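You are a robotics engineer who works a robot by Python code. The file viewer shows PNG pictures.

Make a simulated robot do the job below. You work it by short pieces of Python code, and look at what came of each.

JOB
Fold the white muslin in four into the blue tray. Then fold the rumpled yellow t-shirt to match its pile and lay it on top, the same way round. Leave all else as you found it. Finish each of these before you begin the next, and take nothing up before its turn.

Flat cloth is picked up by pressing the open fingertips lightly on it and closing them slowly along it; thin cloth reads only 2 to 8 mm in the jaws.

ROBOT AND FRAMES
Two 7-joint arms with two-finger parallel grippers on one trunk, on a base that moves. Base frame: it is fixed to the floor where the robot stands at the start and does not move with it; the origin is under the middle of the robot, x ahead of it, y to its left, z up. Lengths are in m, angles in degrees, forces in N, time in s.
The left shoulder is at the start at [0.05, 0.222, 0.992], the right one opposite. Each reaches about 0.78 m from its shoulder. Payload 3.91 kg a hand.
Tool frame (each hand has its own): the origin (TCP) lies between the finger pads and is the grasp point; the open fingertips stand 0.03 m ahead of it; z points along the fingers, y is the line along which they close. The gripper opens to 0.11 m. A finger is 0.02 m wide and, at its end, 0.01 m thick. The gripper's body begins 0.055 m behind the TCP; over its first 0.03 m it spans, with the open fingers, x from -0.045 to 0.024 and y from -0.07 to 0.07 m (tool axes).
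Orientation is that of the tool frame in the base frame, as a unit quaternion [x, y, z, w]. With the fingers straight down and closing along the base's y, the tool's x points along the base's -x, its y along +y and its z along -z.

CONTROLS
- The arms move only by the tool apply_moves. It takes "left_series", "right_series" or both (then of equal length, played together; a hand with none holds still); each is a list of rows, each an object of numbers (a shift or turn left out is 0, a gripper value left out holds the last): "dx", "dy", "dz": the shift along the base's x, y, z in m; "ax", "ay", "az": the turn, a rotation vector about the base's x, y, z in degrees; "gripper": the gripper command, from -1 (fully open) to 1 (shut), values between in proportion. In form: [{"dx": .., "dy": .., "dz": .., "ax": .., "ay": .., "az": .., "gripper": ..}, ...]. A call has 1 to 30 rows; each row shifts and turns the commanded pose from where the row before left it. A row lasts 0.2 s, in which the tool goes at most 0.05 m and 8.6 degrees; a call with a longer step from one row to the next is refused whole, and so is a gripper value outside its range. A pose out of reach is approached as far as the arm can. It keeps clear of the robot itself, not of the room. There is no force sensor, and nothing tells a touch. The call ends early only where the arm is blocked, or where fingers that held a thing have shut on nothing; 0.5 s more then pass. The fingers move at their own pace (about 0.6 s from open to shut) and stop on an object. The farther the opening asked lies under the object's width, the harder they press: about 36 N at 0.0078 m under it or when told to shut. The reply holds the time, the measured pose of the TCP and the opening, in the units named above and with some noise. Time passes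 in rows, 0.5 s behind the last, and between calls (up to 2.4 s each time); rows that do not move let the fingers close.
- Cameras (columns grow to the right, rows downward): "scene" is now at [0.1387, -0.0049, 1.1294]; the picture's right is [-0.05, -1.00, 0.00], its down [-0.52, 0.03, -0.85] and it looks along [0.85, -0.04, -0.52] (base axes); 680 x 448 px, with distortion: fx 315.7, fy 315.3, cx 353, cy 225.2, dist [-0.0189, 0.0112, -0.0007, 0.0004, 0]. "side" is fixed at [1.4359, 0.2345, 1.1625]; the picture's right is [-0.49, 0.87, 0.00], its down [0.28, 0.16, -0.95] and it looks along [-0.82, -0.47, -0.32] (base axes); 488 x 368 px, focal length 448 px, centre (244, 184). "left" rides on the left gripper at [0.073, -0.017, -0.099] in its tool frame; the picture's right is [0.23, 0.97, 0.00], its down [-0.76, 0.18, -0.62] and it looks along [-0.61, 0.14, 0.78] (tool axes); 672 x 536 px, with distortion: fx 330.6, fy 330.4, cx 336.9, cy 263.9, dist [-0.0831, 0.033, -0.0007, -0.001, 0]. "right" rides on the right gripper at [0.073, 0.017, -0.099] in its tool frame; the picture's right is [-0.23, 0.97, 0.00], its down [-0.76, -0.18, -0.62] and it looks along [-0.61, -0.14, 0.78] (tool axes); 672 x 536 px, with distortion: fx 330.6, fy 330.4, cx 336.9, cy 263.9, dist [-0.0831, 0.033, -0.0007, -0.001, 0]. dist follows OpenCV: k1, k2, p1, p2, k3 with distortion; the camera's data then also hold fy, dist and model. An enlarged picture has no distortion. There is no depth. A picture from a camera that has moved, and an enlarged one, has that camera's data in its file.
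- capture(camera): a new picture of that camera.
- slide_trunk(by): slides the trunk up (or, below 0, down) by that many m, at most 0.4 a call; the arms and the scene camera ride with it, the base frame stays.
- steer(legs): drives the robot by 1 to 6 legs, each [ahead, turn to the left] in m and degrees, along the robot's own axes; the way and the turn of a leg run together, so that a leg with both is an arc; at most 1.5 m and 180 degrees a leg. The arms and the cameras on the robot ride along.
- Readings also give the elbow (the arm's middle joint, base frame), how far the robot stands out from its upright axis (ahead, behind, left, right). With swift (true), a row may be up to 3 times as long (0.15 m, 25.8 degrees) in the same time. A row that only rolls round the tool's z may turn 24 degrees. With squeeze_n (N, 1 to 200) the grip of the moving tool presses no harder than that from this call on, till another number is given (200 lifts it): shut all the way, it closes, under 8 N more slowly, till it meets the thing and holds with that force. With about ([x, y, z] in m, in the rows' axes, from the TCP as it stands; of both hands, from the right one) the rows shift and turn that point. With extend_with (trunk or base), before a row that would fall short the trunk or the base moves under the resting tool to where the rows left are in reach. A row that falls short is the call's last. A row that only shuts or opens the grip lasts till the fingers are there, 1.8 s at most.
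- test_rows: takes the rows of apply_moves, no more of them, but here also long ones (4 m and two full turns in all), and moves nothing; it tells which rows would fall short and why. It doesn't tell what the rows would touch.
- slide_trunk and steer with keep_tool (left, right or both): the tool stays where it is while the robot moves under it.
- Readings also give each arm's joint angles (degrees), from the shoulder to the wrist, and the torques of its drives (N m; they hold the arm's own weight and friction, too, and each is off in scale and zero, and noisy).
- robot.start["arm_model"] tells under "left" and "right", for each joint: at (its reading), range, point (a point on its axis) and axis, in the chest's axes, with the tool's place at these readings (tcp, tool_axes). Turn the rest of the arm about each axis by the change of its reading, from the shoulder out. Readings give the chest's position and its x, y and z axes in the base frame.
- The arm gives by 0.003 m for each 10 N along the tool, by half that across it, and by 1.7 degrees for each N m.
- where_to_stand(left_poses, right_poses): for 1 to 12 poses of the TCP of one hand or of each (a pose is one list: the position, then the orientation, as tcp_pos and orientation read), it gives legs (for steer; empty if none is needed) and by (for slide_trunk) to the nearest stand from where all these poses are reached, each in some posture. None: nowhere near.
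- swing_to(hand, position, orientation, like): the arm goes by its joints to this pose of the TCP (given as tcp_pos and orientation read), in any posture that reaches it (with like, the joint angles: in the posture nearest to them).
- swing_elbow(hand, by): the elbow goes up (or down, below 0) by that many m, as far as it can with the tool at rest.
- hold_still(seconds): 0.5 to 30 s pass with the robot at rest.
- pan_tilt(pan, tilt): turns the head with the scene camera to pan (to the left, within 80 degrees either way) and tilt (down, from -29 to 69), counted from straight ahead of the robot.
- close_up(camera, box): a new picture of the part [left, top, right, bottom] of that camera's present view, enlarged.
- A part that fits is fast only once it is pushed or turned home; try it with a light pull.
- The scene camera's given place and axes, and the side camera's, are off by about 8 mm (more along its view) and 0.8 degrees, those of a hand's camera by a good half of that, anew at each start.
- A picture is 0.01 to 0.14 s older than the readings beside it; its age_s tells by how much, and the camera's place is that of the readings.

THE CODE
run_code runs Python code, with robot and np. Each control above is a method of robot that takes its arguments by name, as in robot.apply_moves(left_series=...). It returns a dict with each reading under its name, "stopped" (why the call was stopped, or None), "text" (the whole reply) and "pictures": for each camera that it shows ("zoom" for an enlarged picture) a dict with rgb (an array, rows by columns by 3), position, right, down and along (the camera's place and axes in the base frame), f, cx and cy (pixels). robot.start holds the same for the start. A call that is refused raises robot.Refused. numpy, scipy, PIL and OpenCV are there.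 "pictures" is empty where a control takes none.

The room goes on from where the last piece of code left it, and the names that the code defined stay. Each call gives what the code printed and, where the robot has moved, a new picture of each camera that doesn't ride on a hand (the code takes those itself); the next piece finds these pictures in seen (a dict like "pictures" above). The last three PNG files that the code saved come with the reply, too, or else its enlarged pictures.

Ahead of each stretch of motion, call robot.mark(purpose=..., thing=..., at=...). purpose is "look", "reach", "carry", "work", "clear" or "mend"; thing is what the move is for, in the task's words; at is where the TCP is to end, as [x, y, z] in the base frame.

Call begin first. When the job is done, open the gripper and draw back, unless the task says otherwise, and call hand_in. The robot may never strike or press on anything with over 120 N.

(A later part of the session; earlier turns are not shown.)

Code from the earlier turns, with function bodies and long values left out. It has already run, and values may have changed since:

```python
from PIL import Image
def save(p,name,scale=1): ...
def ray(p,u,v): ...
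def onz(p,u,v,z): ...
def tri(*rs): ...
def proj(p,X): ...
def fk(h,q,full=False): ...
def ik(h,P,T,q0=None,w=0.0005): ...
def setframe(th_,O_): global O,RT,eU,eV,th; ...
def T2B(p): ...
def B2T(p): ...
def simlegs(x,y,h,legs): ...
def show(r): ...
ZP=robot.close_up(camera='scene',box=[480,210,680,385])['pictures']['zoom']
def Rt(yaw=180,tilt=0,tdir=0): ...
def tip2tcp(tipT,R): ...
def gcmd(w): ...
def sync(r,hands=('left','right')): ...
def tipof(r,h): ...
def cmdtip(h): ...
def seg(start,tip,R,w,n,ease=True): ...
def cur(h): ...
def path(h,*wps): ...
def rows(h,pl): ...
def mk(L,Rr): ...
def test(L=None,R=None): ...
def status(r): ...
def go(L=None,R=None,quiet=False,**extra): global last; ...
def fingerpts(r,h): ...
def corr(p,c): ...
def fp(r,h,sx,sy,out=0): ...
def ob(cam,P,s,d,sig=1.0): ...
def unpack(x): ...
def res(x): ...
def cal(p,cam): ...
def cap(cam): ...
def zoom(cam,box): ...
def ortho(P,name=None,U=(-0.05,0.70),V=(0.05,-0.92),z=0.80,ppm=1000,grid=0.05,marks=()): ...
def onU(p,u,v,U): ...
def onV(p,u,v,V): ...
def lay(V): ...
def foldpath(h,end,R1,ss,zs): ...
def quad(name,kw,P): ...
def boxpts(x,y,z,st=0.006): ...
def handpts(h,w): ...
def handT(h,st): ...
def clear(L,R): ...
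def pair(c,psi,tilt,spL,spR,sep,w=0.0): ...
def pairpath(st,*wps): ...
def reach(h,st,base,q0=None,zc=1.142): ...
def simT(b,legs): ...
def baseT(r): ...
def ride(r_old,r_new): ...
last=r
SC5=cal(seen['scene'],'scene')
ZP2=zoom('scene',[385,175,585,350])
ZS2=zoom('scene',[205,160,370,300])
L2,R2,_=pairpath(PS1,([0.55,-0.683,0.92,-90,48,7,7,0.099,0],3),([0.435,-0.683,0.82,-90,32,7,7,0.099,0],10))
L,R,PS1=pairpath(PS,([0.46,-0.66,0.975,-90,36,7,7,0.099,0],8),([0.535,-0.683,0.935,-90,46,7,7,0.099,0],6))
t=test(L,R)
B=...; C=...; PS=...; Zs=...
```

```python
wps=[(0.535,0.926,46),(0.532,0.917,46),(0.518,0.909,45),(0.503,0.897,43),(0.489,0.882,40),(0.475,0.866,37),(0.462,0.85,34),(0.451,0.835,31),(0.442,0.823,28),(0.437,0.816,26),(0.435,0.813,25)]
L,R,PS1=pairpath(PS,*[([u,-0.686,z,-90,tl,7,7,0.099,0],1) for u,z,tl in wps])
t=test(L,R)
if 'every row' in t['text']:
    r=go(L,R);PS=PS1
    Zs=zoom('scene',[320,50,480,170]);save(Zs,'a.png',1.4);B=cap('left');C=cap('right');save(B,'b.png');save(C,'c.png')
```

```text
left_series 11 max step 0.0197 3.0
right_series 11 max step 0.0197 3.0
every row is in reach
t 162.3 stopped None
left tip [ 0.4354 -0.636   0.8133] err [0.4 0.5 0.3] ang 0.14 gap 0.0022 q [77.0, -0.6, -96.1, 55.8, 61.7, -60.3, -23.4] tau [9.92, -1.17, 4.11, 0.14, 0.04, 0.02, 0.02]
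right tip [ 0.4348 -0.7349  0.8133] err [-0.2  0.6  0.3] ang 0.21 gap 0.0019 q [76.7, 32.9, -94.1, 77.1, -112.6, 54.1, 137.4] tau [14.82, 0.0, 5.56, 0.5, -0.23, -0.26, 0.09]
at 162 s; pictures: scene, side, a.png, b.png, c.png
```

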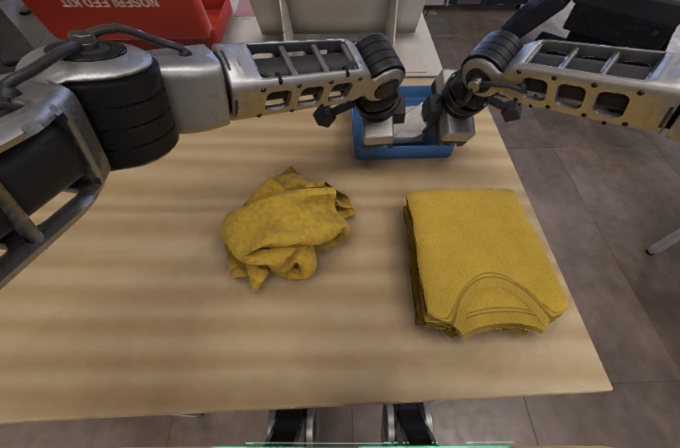

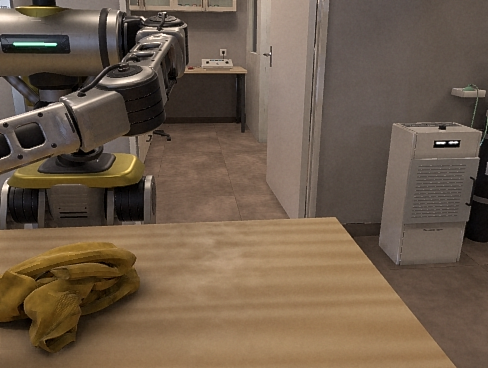

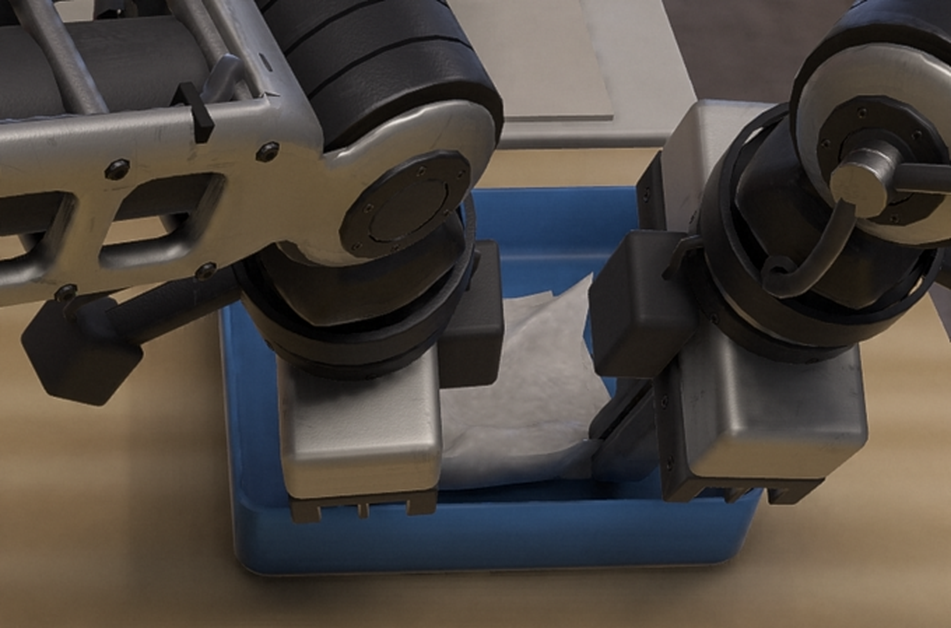

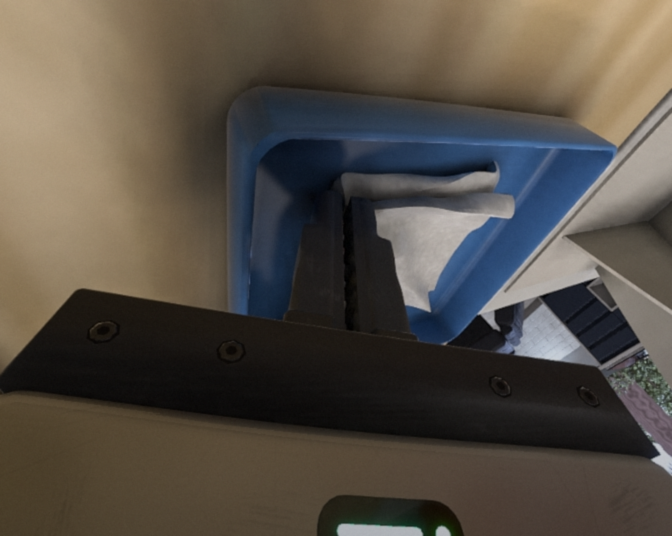

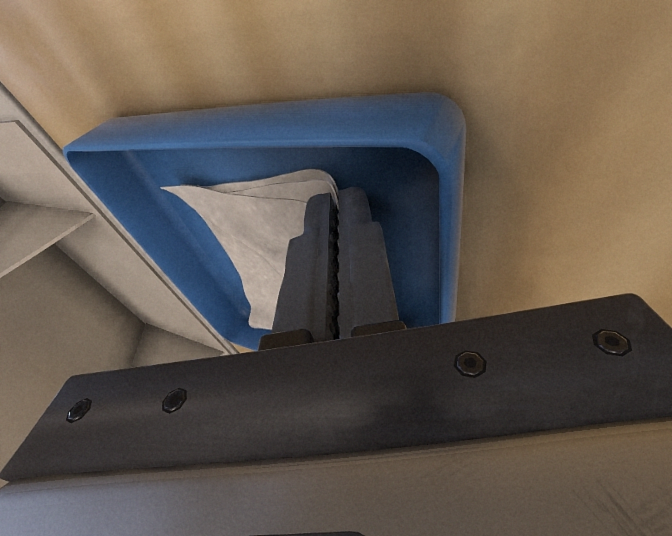

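```python
robot.mark(purpose='clear',thing='white muslin',at=list(map(float,T2B([0.40,-0.78,0.96]))))
L,R,PS1=pairpath(PS,([0.434,-0.686,0.818,-90,21,7,7,0.099,0.022],3,False),([0.43,-0.686,0.86,-90,19,7,7,0.10,0.024],3),([0.41,-0.67,0.94,-90,18,5,5,0.22,0.04],5))
t=test(L,R)
if 'every row' in t['text']:
    r=go(L,R);PS=PS1
    Zs=zoom('scene',[330,70,470,165]);save(Zs,'a.png',1.4);B=cap('left');C=cap('right');save(B,'b.png');save(C,'c.png')
```

```text
left_series 11 max step 0.0284 1.33
right_series 11 max step 0.0237 1.33
every row is in reach
t 165.0 stopped None
left tip [ 0.4099 -0.5597  0.9406] err [-0.1  0.3  0.6] ang 0.26 gap 0.0406 q [90.6, 15.3, -89.9, 76.0, 76.4, -77.8, -25.9] tau [10.15, 0.59, 5.47, -0.06, -0.05, 0.17, 0.11]
right tip [ 0.4105 -0.7795  0.9408] err [0.5 0.5 0.8] ang 0.17 gap 0.041 q [89.4, 40.4, -87.9, 83.4, -98.4, 74.6, 130.3] tau [14.15, -0.69, 5.95, -0.2, -0.19, -0.3, 0.1]
at 165 s; pictures: scene, side, a.png, b.png, c.png
```

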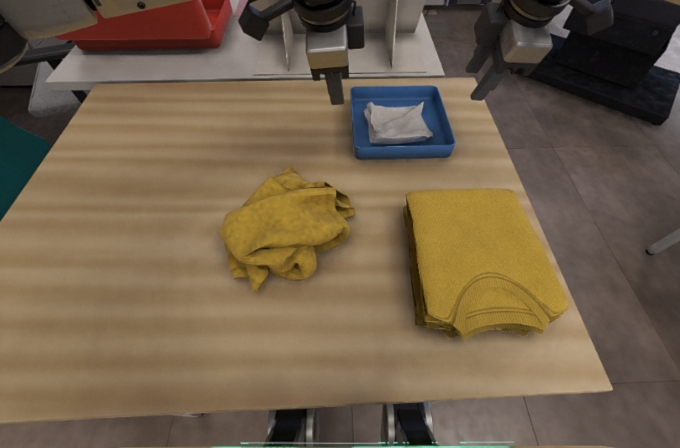

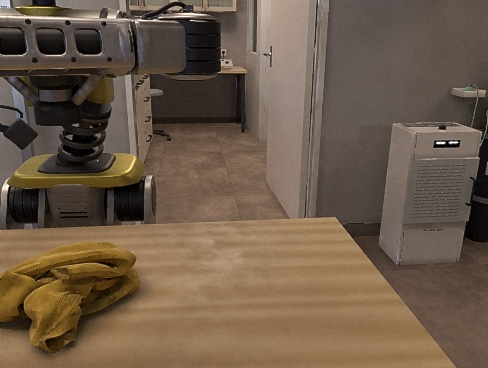

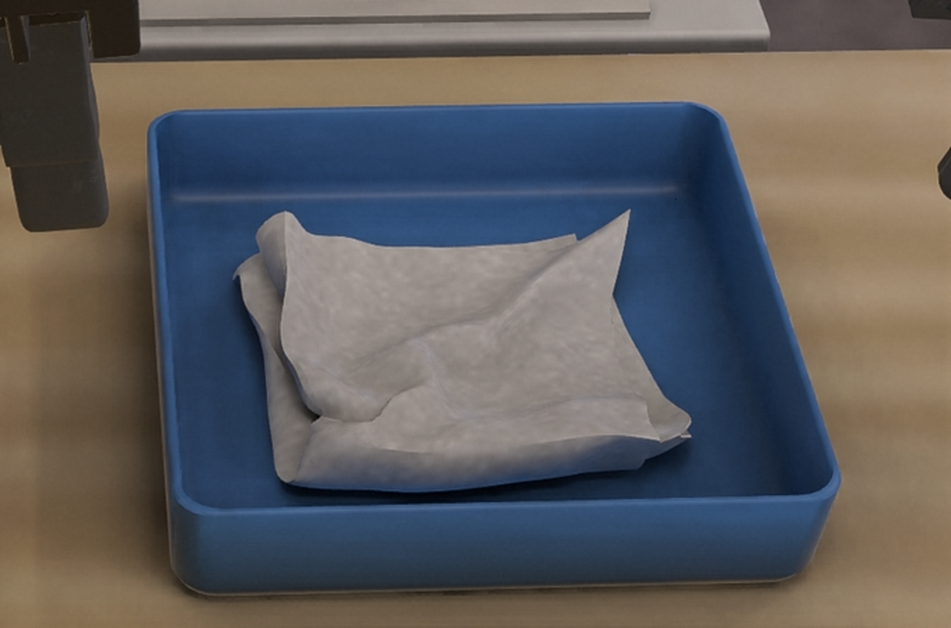

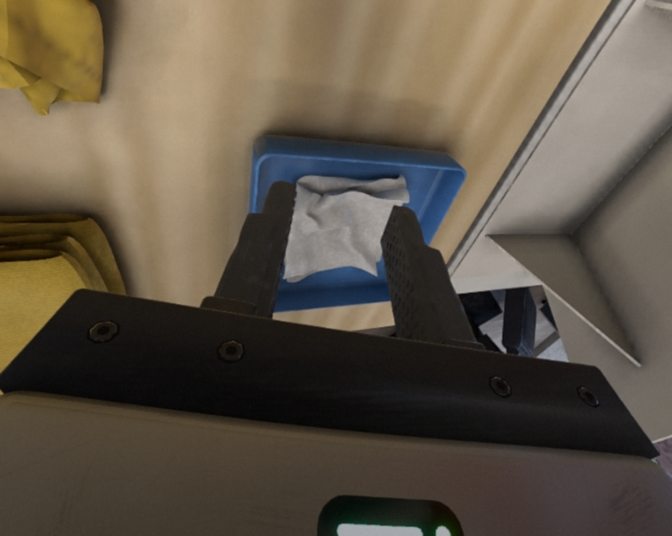

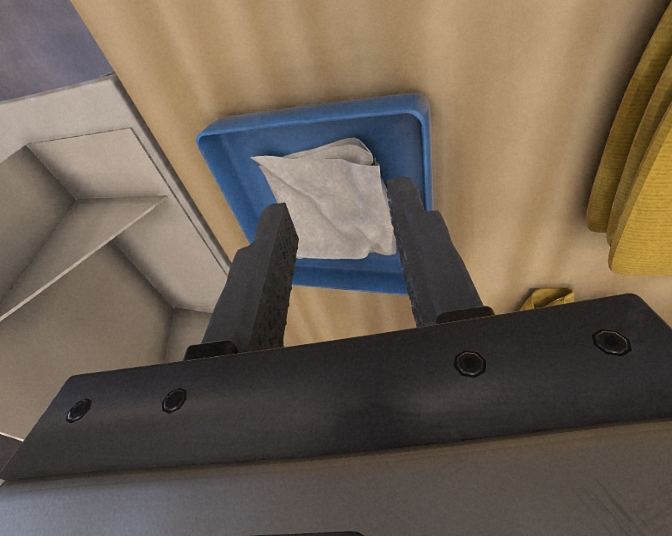

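```python
Bz=zoom('left',[260,145,440,300]);Cz=zoom('right',[230,115,420,280])
save(Bz,'b.png',1.4);save(Cz,'c.png',1.4)
kw=dict(U=(0.37,0.60),V=(-0.57,-0.80),ppm=1800,z=0.81)
Image.fromarray(np.hstack([ortho(P,None,**kw) for P in (Zs,B,C)])).save('a.png')
for n,rs in dict(tipFR=[ray(Zs,630/1.4,209/1.4),ray(B,378,277),ray(C,250,157)],FL=[ray(Zs,287/1.4,212/1.4),ray(B,409,200)]).items():
    x,e=tri(*rs);print(n,B2T(x),np.round(e,4))
```

```text
tipFR [ 0.5442 -0.746   0.8149] [0.0026 0.0003 0.0028]
FL [ 0.5346 -0.6297  0.8243] [0.0019 0.0019]
at 165 s; pictures: b.png, c.png, a.png
```

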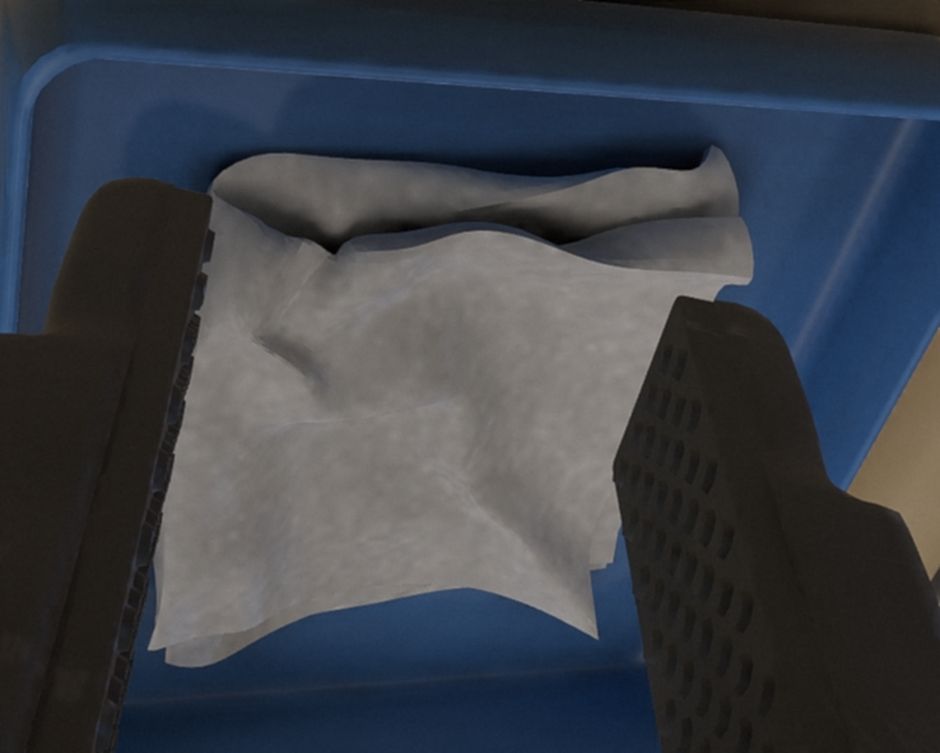

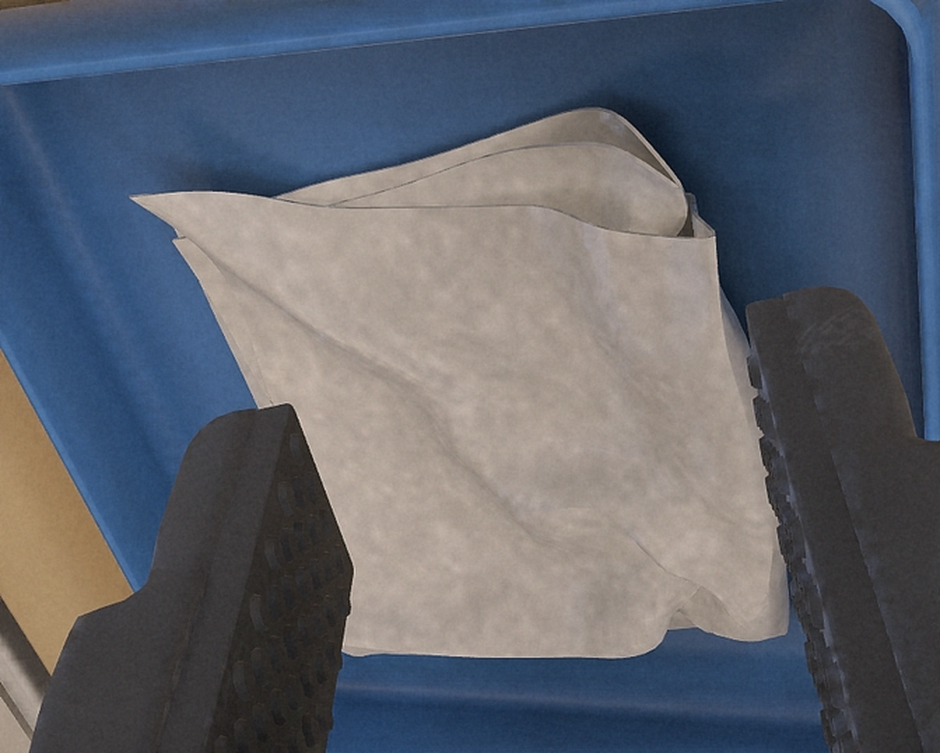

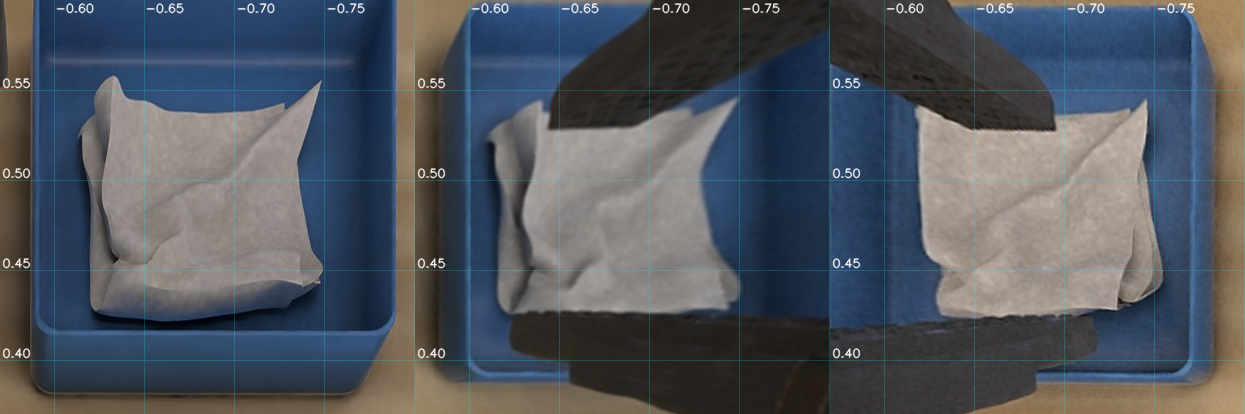

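```python
ZPc=cal(ZP,'scene')
for n,(p,q) in dict(nl=((473,500),(308,563)),nr=((1012,515),(884,545)),fl=((280,70),(218,80)),fr=((680,72),(660,65)),cl=((628,590),(452,652)),cr=((937,590),(783,634)),cin=((690,418),(573,457)),botnl=((383,555),(258,613)),botcl=((533,611),(405,668))).items():
    x,e=tri(ray(ZPc,p[0]/1.5,p[1]/1.5),ray(ZP2,q[0]/1.6,q[1]/1.6));print(n,B2T(x),np.round(e,4))
ortho(ZP2,'a.png',U=(0.02,0.32),V=(-0.62,-0.9),z=0.85,ppm=2500)
ZS3=zoom('scene',[205,155,370,300]);save(ZS3,'b.png',1.7)
AS=zoom('side',[0,225,160,365]);save(AS,'c.png',2.2)
```

```text
nl [ 0.073  -0.6615  0.8545] [0.0001 0.0001]
nr [ 0.0713 -0.8406  0.8516] [0.0004 0.0004]
fl [ 0.259  -0.6602  0.8555] [0. 0.]
fr [ 0.2563 -0.8286  0.86  ] [0.0002 0.0002]
cl [ 0.0456 -0.6995  0.8525] [0.0001 0.0001]
cr [ 0.0468 -0.7993  0.8511] [0.0001 0.0001]
cin [ 0.1046 -0.7538  0.8502] [0.0002 0.0002]
botnl [ 0.0728 -0.6553  0.8036] [0.0001 0.0001]
botcl [ 0.0534 -0.7004  0.804 ] [0.0004 0.0004]
at 165 s; pictures: a.png, b.png, c.png
```

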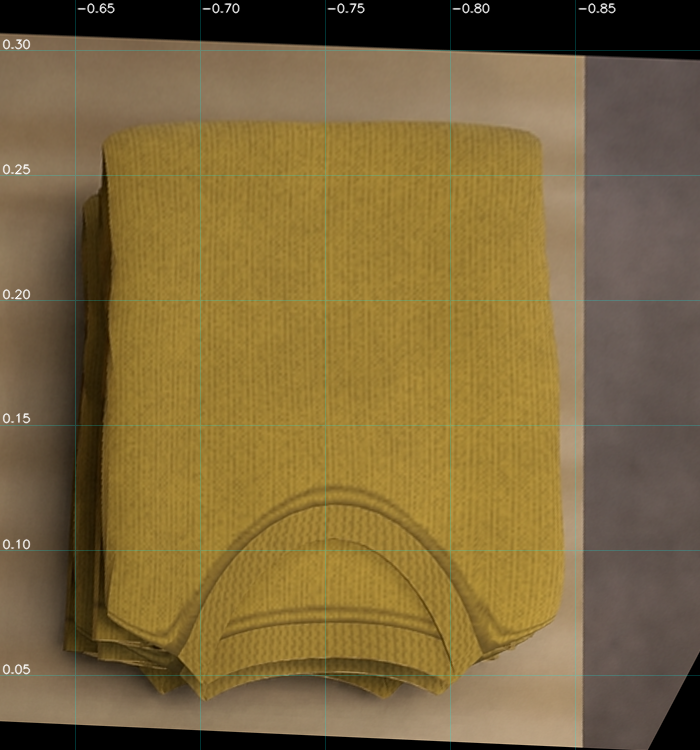

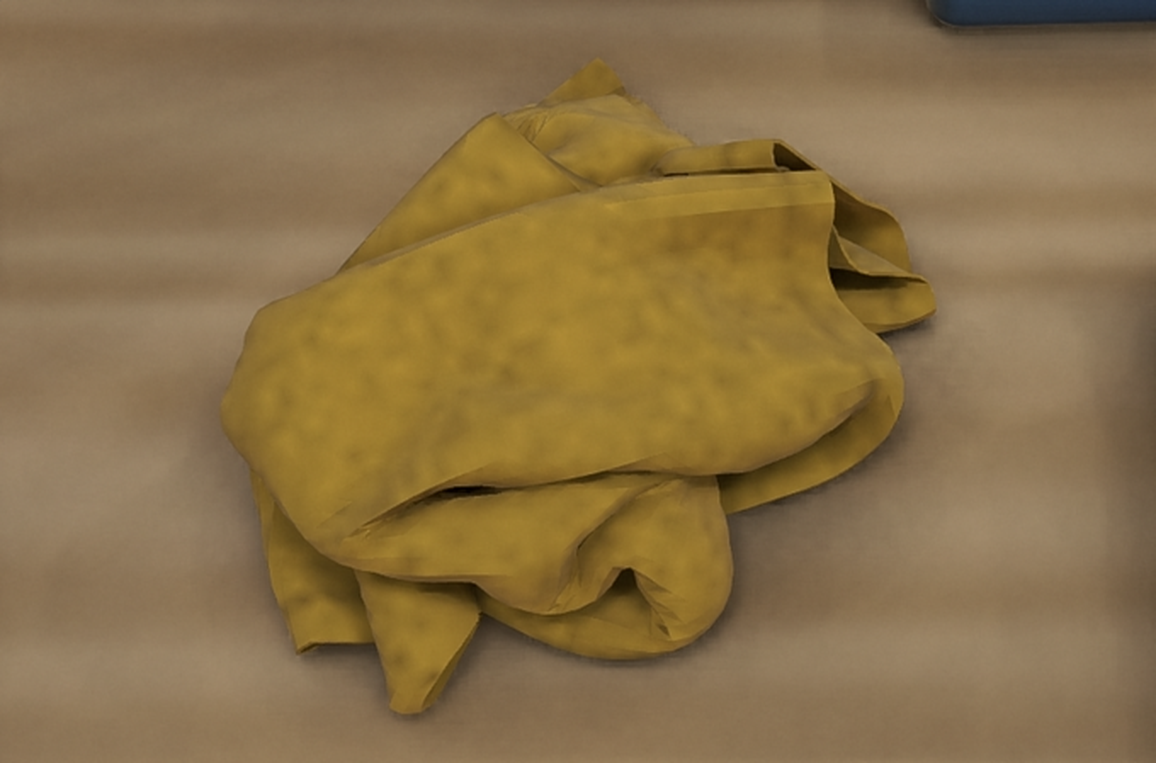

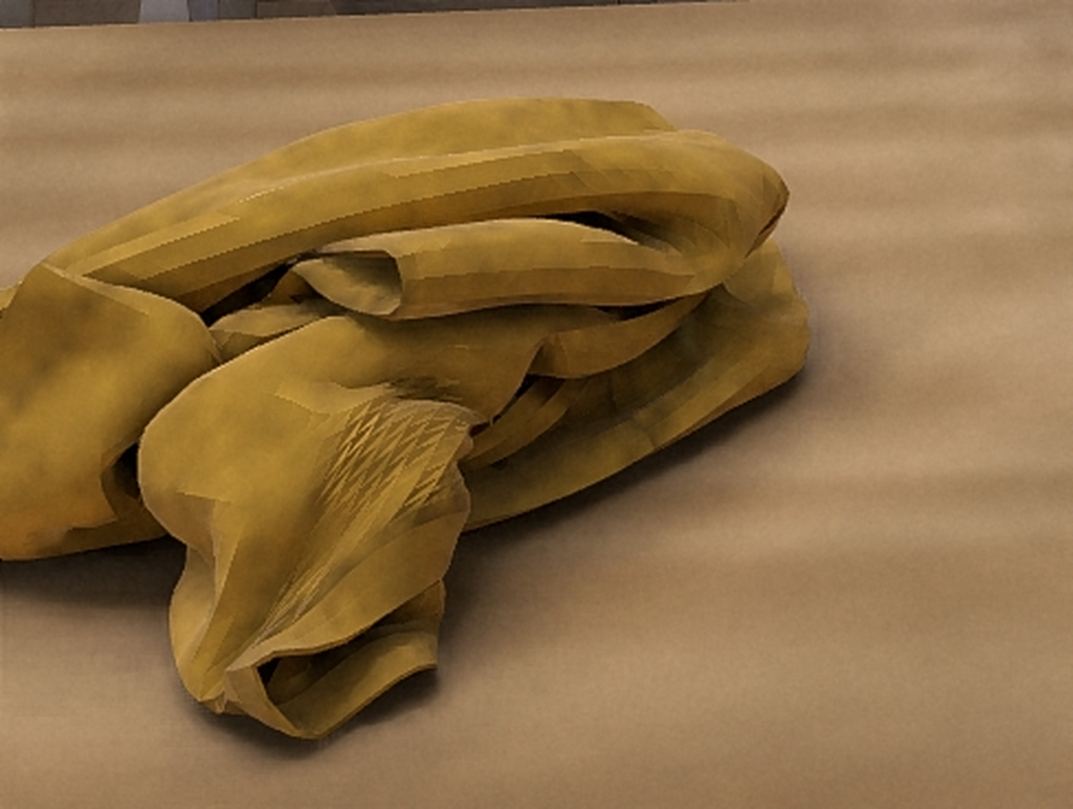

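```python
b0=baseT(last)
legs=[[-0.27,-45],[0.02,94],[0.25,-46.3]]
print(b0,simT(b0,legs))
robot.mark(purpose='reach',thing='yellow t-shirt',at=list(map(float,T2B([0.35,-0.45,0.88]))))
r=robot.steer(legs=legs);last=r;sync(r);status(r);print(baseT(r),r['chest position'])
```

```text
[-0.1626 -0.5599 -2.6   ] [(np.float64(-0.401), np.float64(-0.448), np.float64(-47.6)), (np.float64(-0.383), np.float64(-0.448), np.float64(46.4)), (np.float64(-0.16), np.float64(-0.352), np.float64(0.1))]
t 173.8 stopped None
left tip [ 0.4028 -0.3176  0.94  ] err [0. 0. 0.] ang 0.0 gap 0.0406 q [90.2, 15.1, -89.9, 75.7, 76.0, -77.7, -26.0] tau [9.9, 0.72, 5.02, 0.13, -0.04, 0.29, 0.06]
right tip [ 0.4141 -0.5375  0.9397] err [0. 0. 0.] ang 0.0 gap 0.041 q [89.4, 40.5, -88.8, 83.4, -98.3, 73.7, 130.4] tau [14.17, -0.65, 6.01, -0.27, -0.18, -0.26, 0.09]
[-0.168  -0.3465  0.5   ] [0.6669, -0.3965, 1.1463]
at 174 s; pictures: scene, side
```

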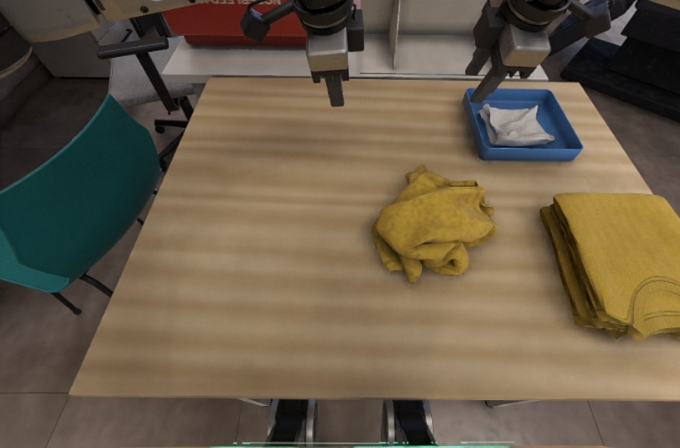

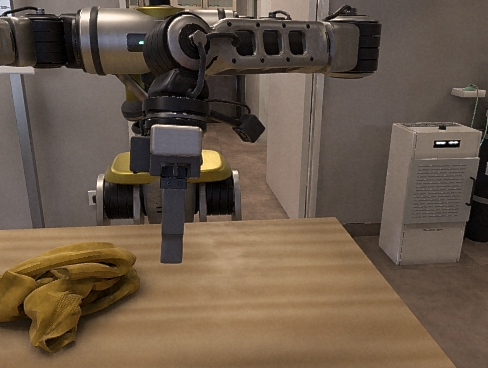

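```python
B=cap('left');C=cap('right');save(B,'a.png',1.4);save(C,'b.png',1.4)
ZS4=zoom('scene',[360,155,510,295]);save(ZS4,'c.png',1.7)
```

```text
at 174 s; pictures: a.png, b.png, c.png
```

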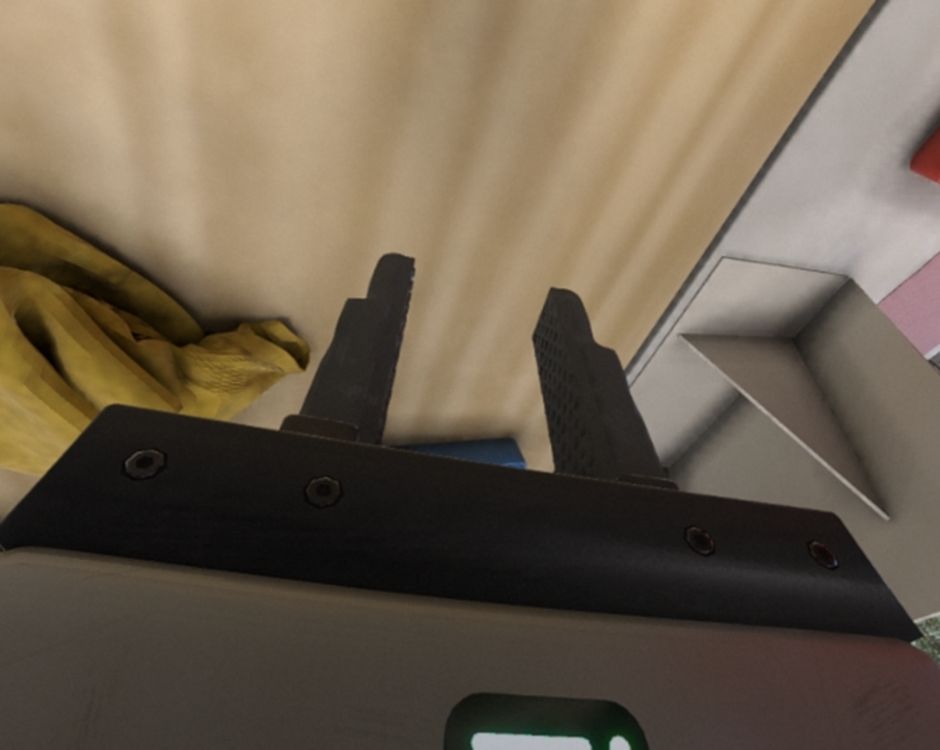

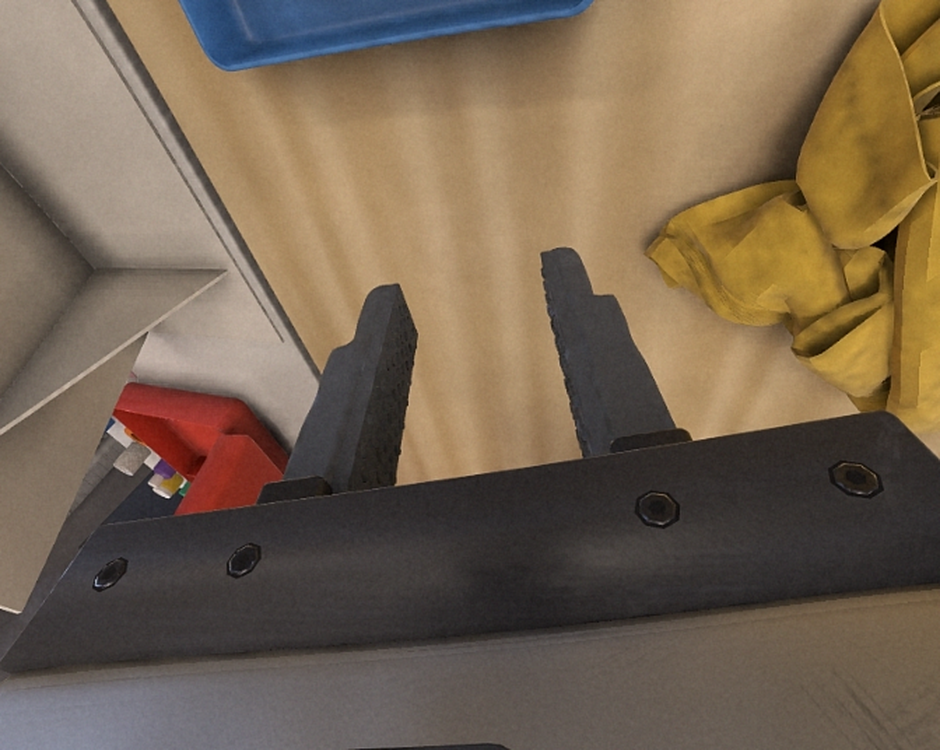

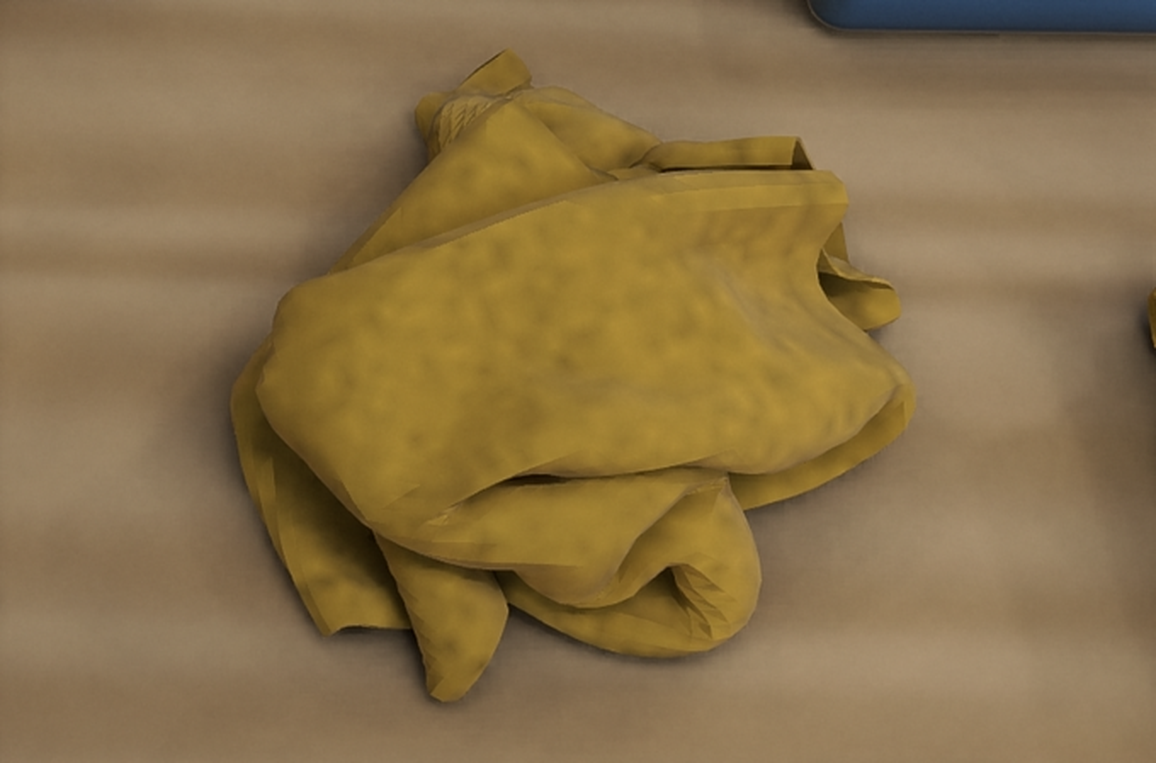

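```python
Cz=zoom('right',[440,90,672,275]);save(Cz,'a.png',1.4)
Bz=zoom('left',[90,170,250,310]);save(Bz,'b.png',1.4)
kw=dict(U=(0.25,0.42),V=(-0.38,-0.56),ppm=2200,z=0.81)
Image.fromarray(np.hstack([ortho(P,None,**kw) for P in (ZS4,B,C)])).save('c.png')
for n,rs in dict(tip=[ray(ZS4,507/1.7,50/1.7),ray(C,648/1.4,254/1.4),ray(B,309/1.4,368/1.4)],t2=[ray(AS,437/2.2,667/2.2),ray(ZS4,420/1.7,102/1.7),ray(B,283/1.4,321/1.4)],t3=[ray(AS,310/2.2,738/2.2),ray(B,309/1.4,352/1.4)]).items():
    x,e=tri(*rs);print(n,B2T(x),np.round(e,4))
```

```text
tip [ 0.3649 -0.4733  0.8128] [0.0019 0.0016 0.0011]
t2 [ 0.3488 -0.4412  0.804 ] [0.0002 0.0026 0.0024]
t3 [ 0.3653 -0.4639  0.8025] [0.0019 0.0019]
at 174 s; pictures: a.png, b.png, c.png
```

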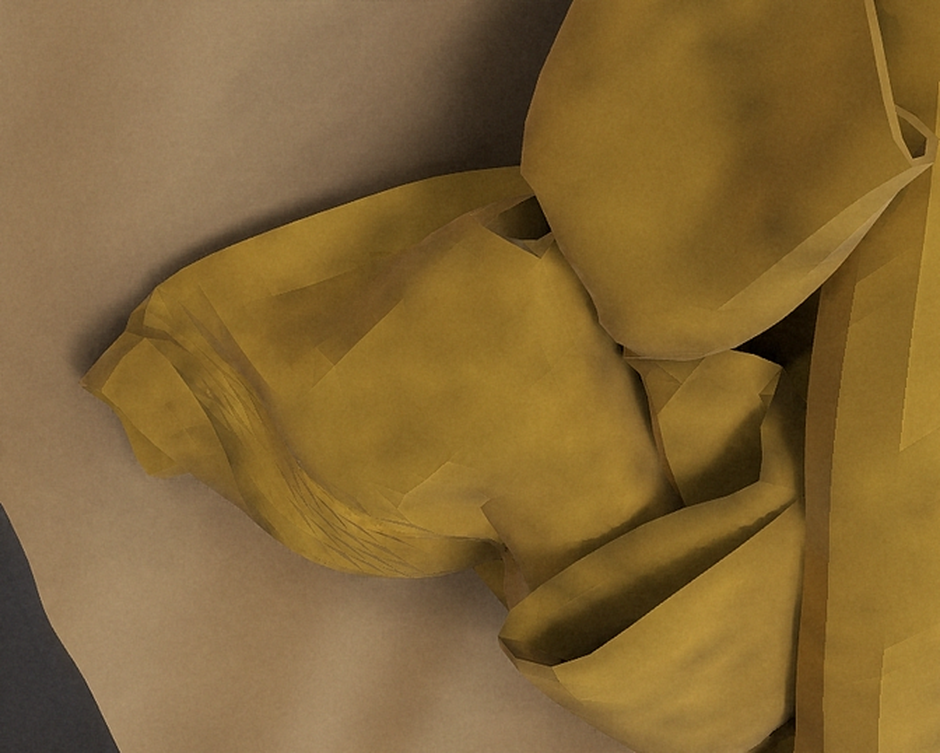

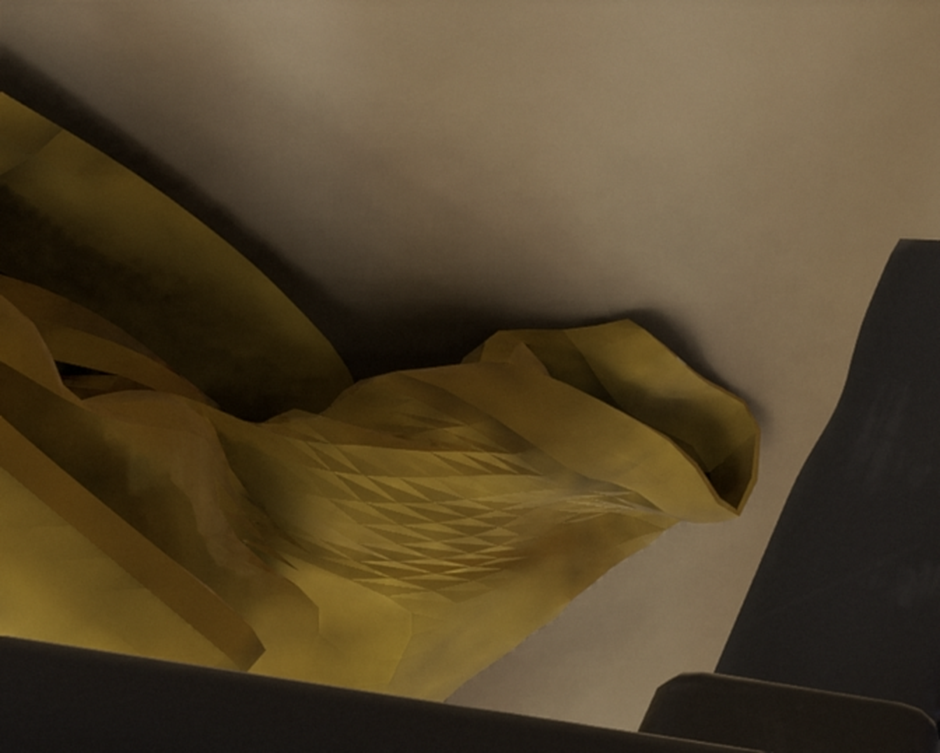

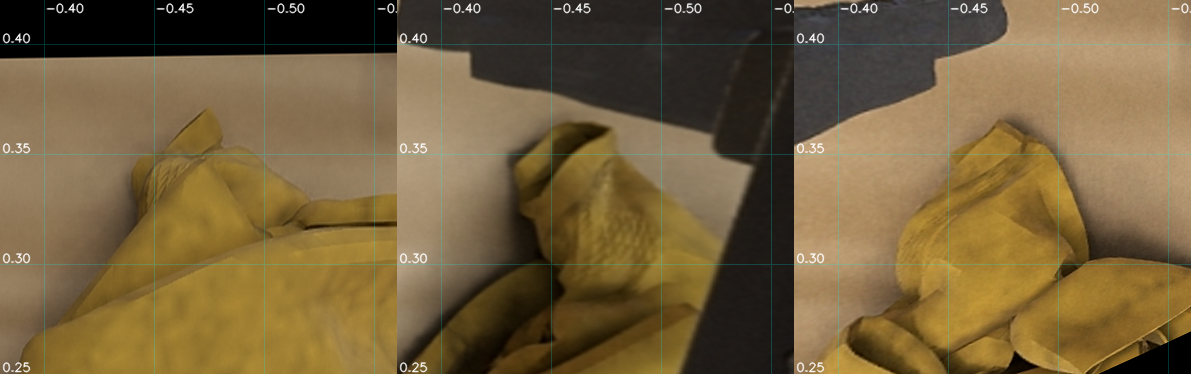

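```python
robot.mark(purpose='reach',thing='yellow t-shirt',at=list(map(float,T2B([0.342,-0.465,0.83]))))
R=path('right',([0.36,-0.475,0.88],Rt(-10,8,0),0.08,11,False),([0.342,-0.465,0.803],Rt(5,5,0),0.08,5))
L=path('left',([0.30,-0.10,0.96],Rt(130,10,0),0.05,16))
print(clear(L,R));t=test(L,R)
if 'every row' in t['text']:
    r=go(L,R);save(cap('right'),'a.png',1.4)
```

```text
[146 149 153 160 169 175 180 186 194 202 212 228 244 256 263 269]
left_series 16 max step 0.019 3.08
right_series 16 max step 0.0202 7.02
every row is in reach
t 177.5 stopped None
left tip [ 0.3    -0.0999  0.9606] err [-0.   0.1  0.6] ang 0.26 gap 0.0499 q [91.0, 55.0, -85.1, 106.5, 84.4, -89.2, 0.9] tau [7.79, -0.16, 5.26, -0.25, 0.07, 0.02, 0.08]
right tip [ 0.3423 -0.4648  0.8032] err [0.3 0.2 0.2] ang 0.27 gap 0.08 q [81.0, 27.8, -99.9, 82.7, -101.0, 72.2, 53.1] tau [13.95, 0.07, 5.48, 0.5, -0.16, -0.1, 0.16]
at 177 s; pictures: scene, side, a.png
```

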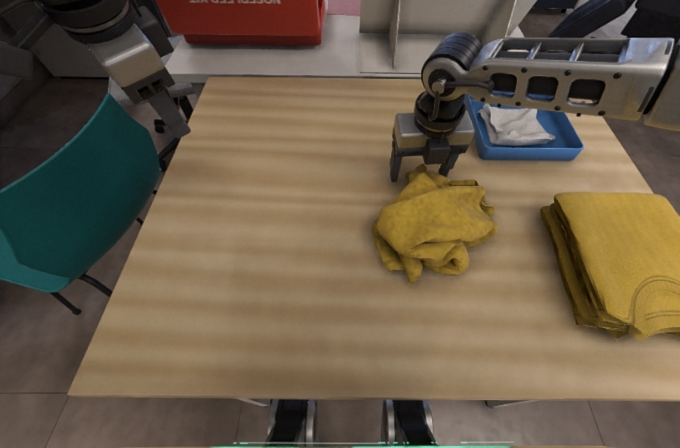

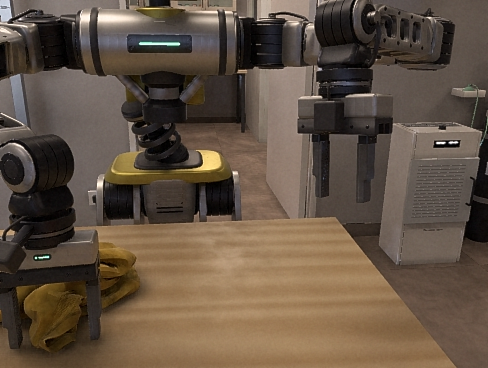

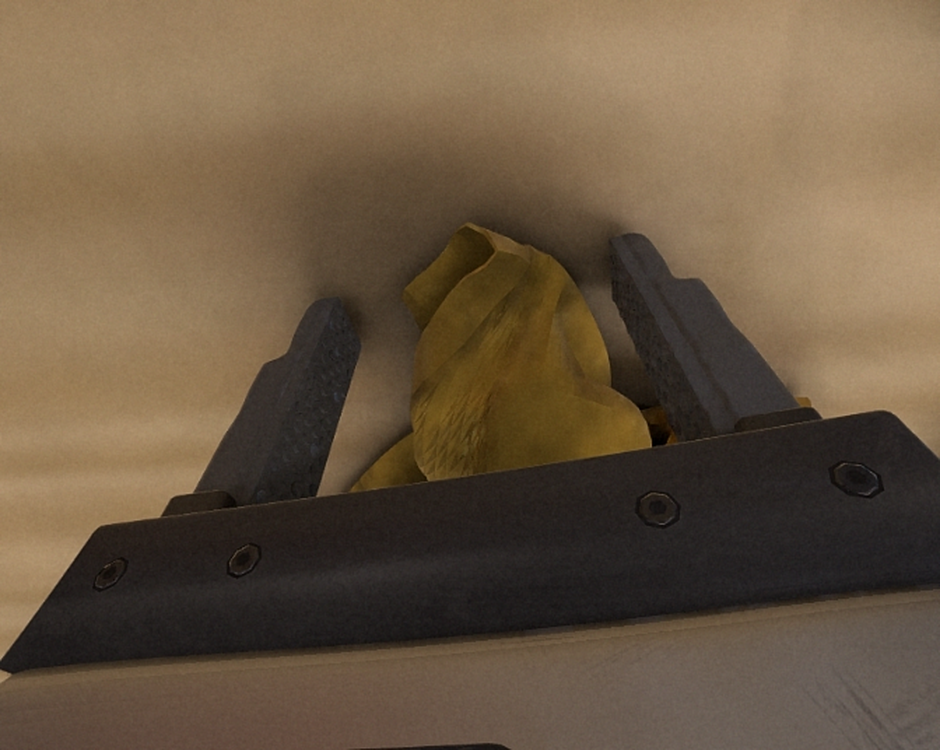

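```python
R=path('right',(None,None,0.0,5,False),(None,None,0.0,1))
r=go(None,R)
robot.mark(purpose='work',thing='yellow t-shirt',at=list(map(float,T2B([0.34,-0.38,1.30]))))
R=path('right',([0.34,-0.42,1.0],Rt(5,22,0),0,8),([0.37,-0.38,1.30],Rt(5,70,0),0,12))
t=test(None,R)
if 'every row' in t['text'] and r['right_finger_gap']>0.0015:
    r=go(None,R)
    r=robot.pan_tilt(pan=0,tilt=30);last=r
```

```text
t 184.4 stopped None
left tip [ 0.3    -0.1     0.9605] err [-0.   0.   0.5] ang 0.3 gap 0.0499 q [91.1, 54.9, -85.2, 106.5, 84.3, -89.2, 0.9] tau [7.68, 0.2, 5.54, -0.35, 0.08, 0.08, 0.08]
right tip [ 0.3421 -0.4648  0.8032] err [0.1 0.2 0.2] ang 0.27 gap 0.007 q [81.0, 27.8, -99.8, 82.7, -101.0, 72.2, 53.1] tau [13.9, -0.03, 5.4, 0.36, -0.14, -0.1, 0.1]
right_series 20 max step 0.0317 5.11
every row is in reach
t 188.9 stopped None
left tip [ 0.3001 -0.0999  0.9604] err [0.1 0.1 0.4] ang 0.3 gap 0.0499 q [90.8, 54.9, -85.3, 106.5, 84.1, -88.9, 1.0] tau [7.33, 0.94, 5.08, 0.0, 0.11, 0.1, 0.1]
right tip [ 0.3702 -0.3797  1.3002] err [0.2 0.3 0.2] ang 0.17 gap 0.007 q [125.5, 21.7, -85.7, 100.0, -123.1, 87.5, 73.2] tau [11.48, 0.6, 5.2, -3.01, -1.07, -0.22, 0.09]
at 191 s; pictures: scene, side
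```

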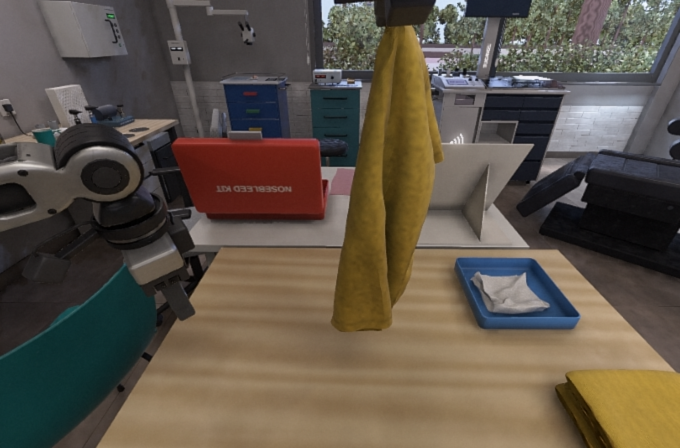

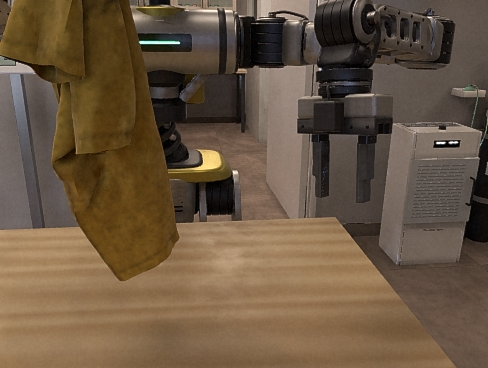

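```python
Zs=zoom('scene',[290,0,490,345]);A=zoom('side',[0,0,230,290]);C=cap('right')
save(Zs,'a.png',2);save(A,'b.png',2.4);save(C,'c.png',1.5)
```

```text
at 192 s; pictures: a.png, b.png, c.png
```

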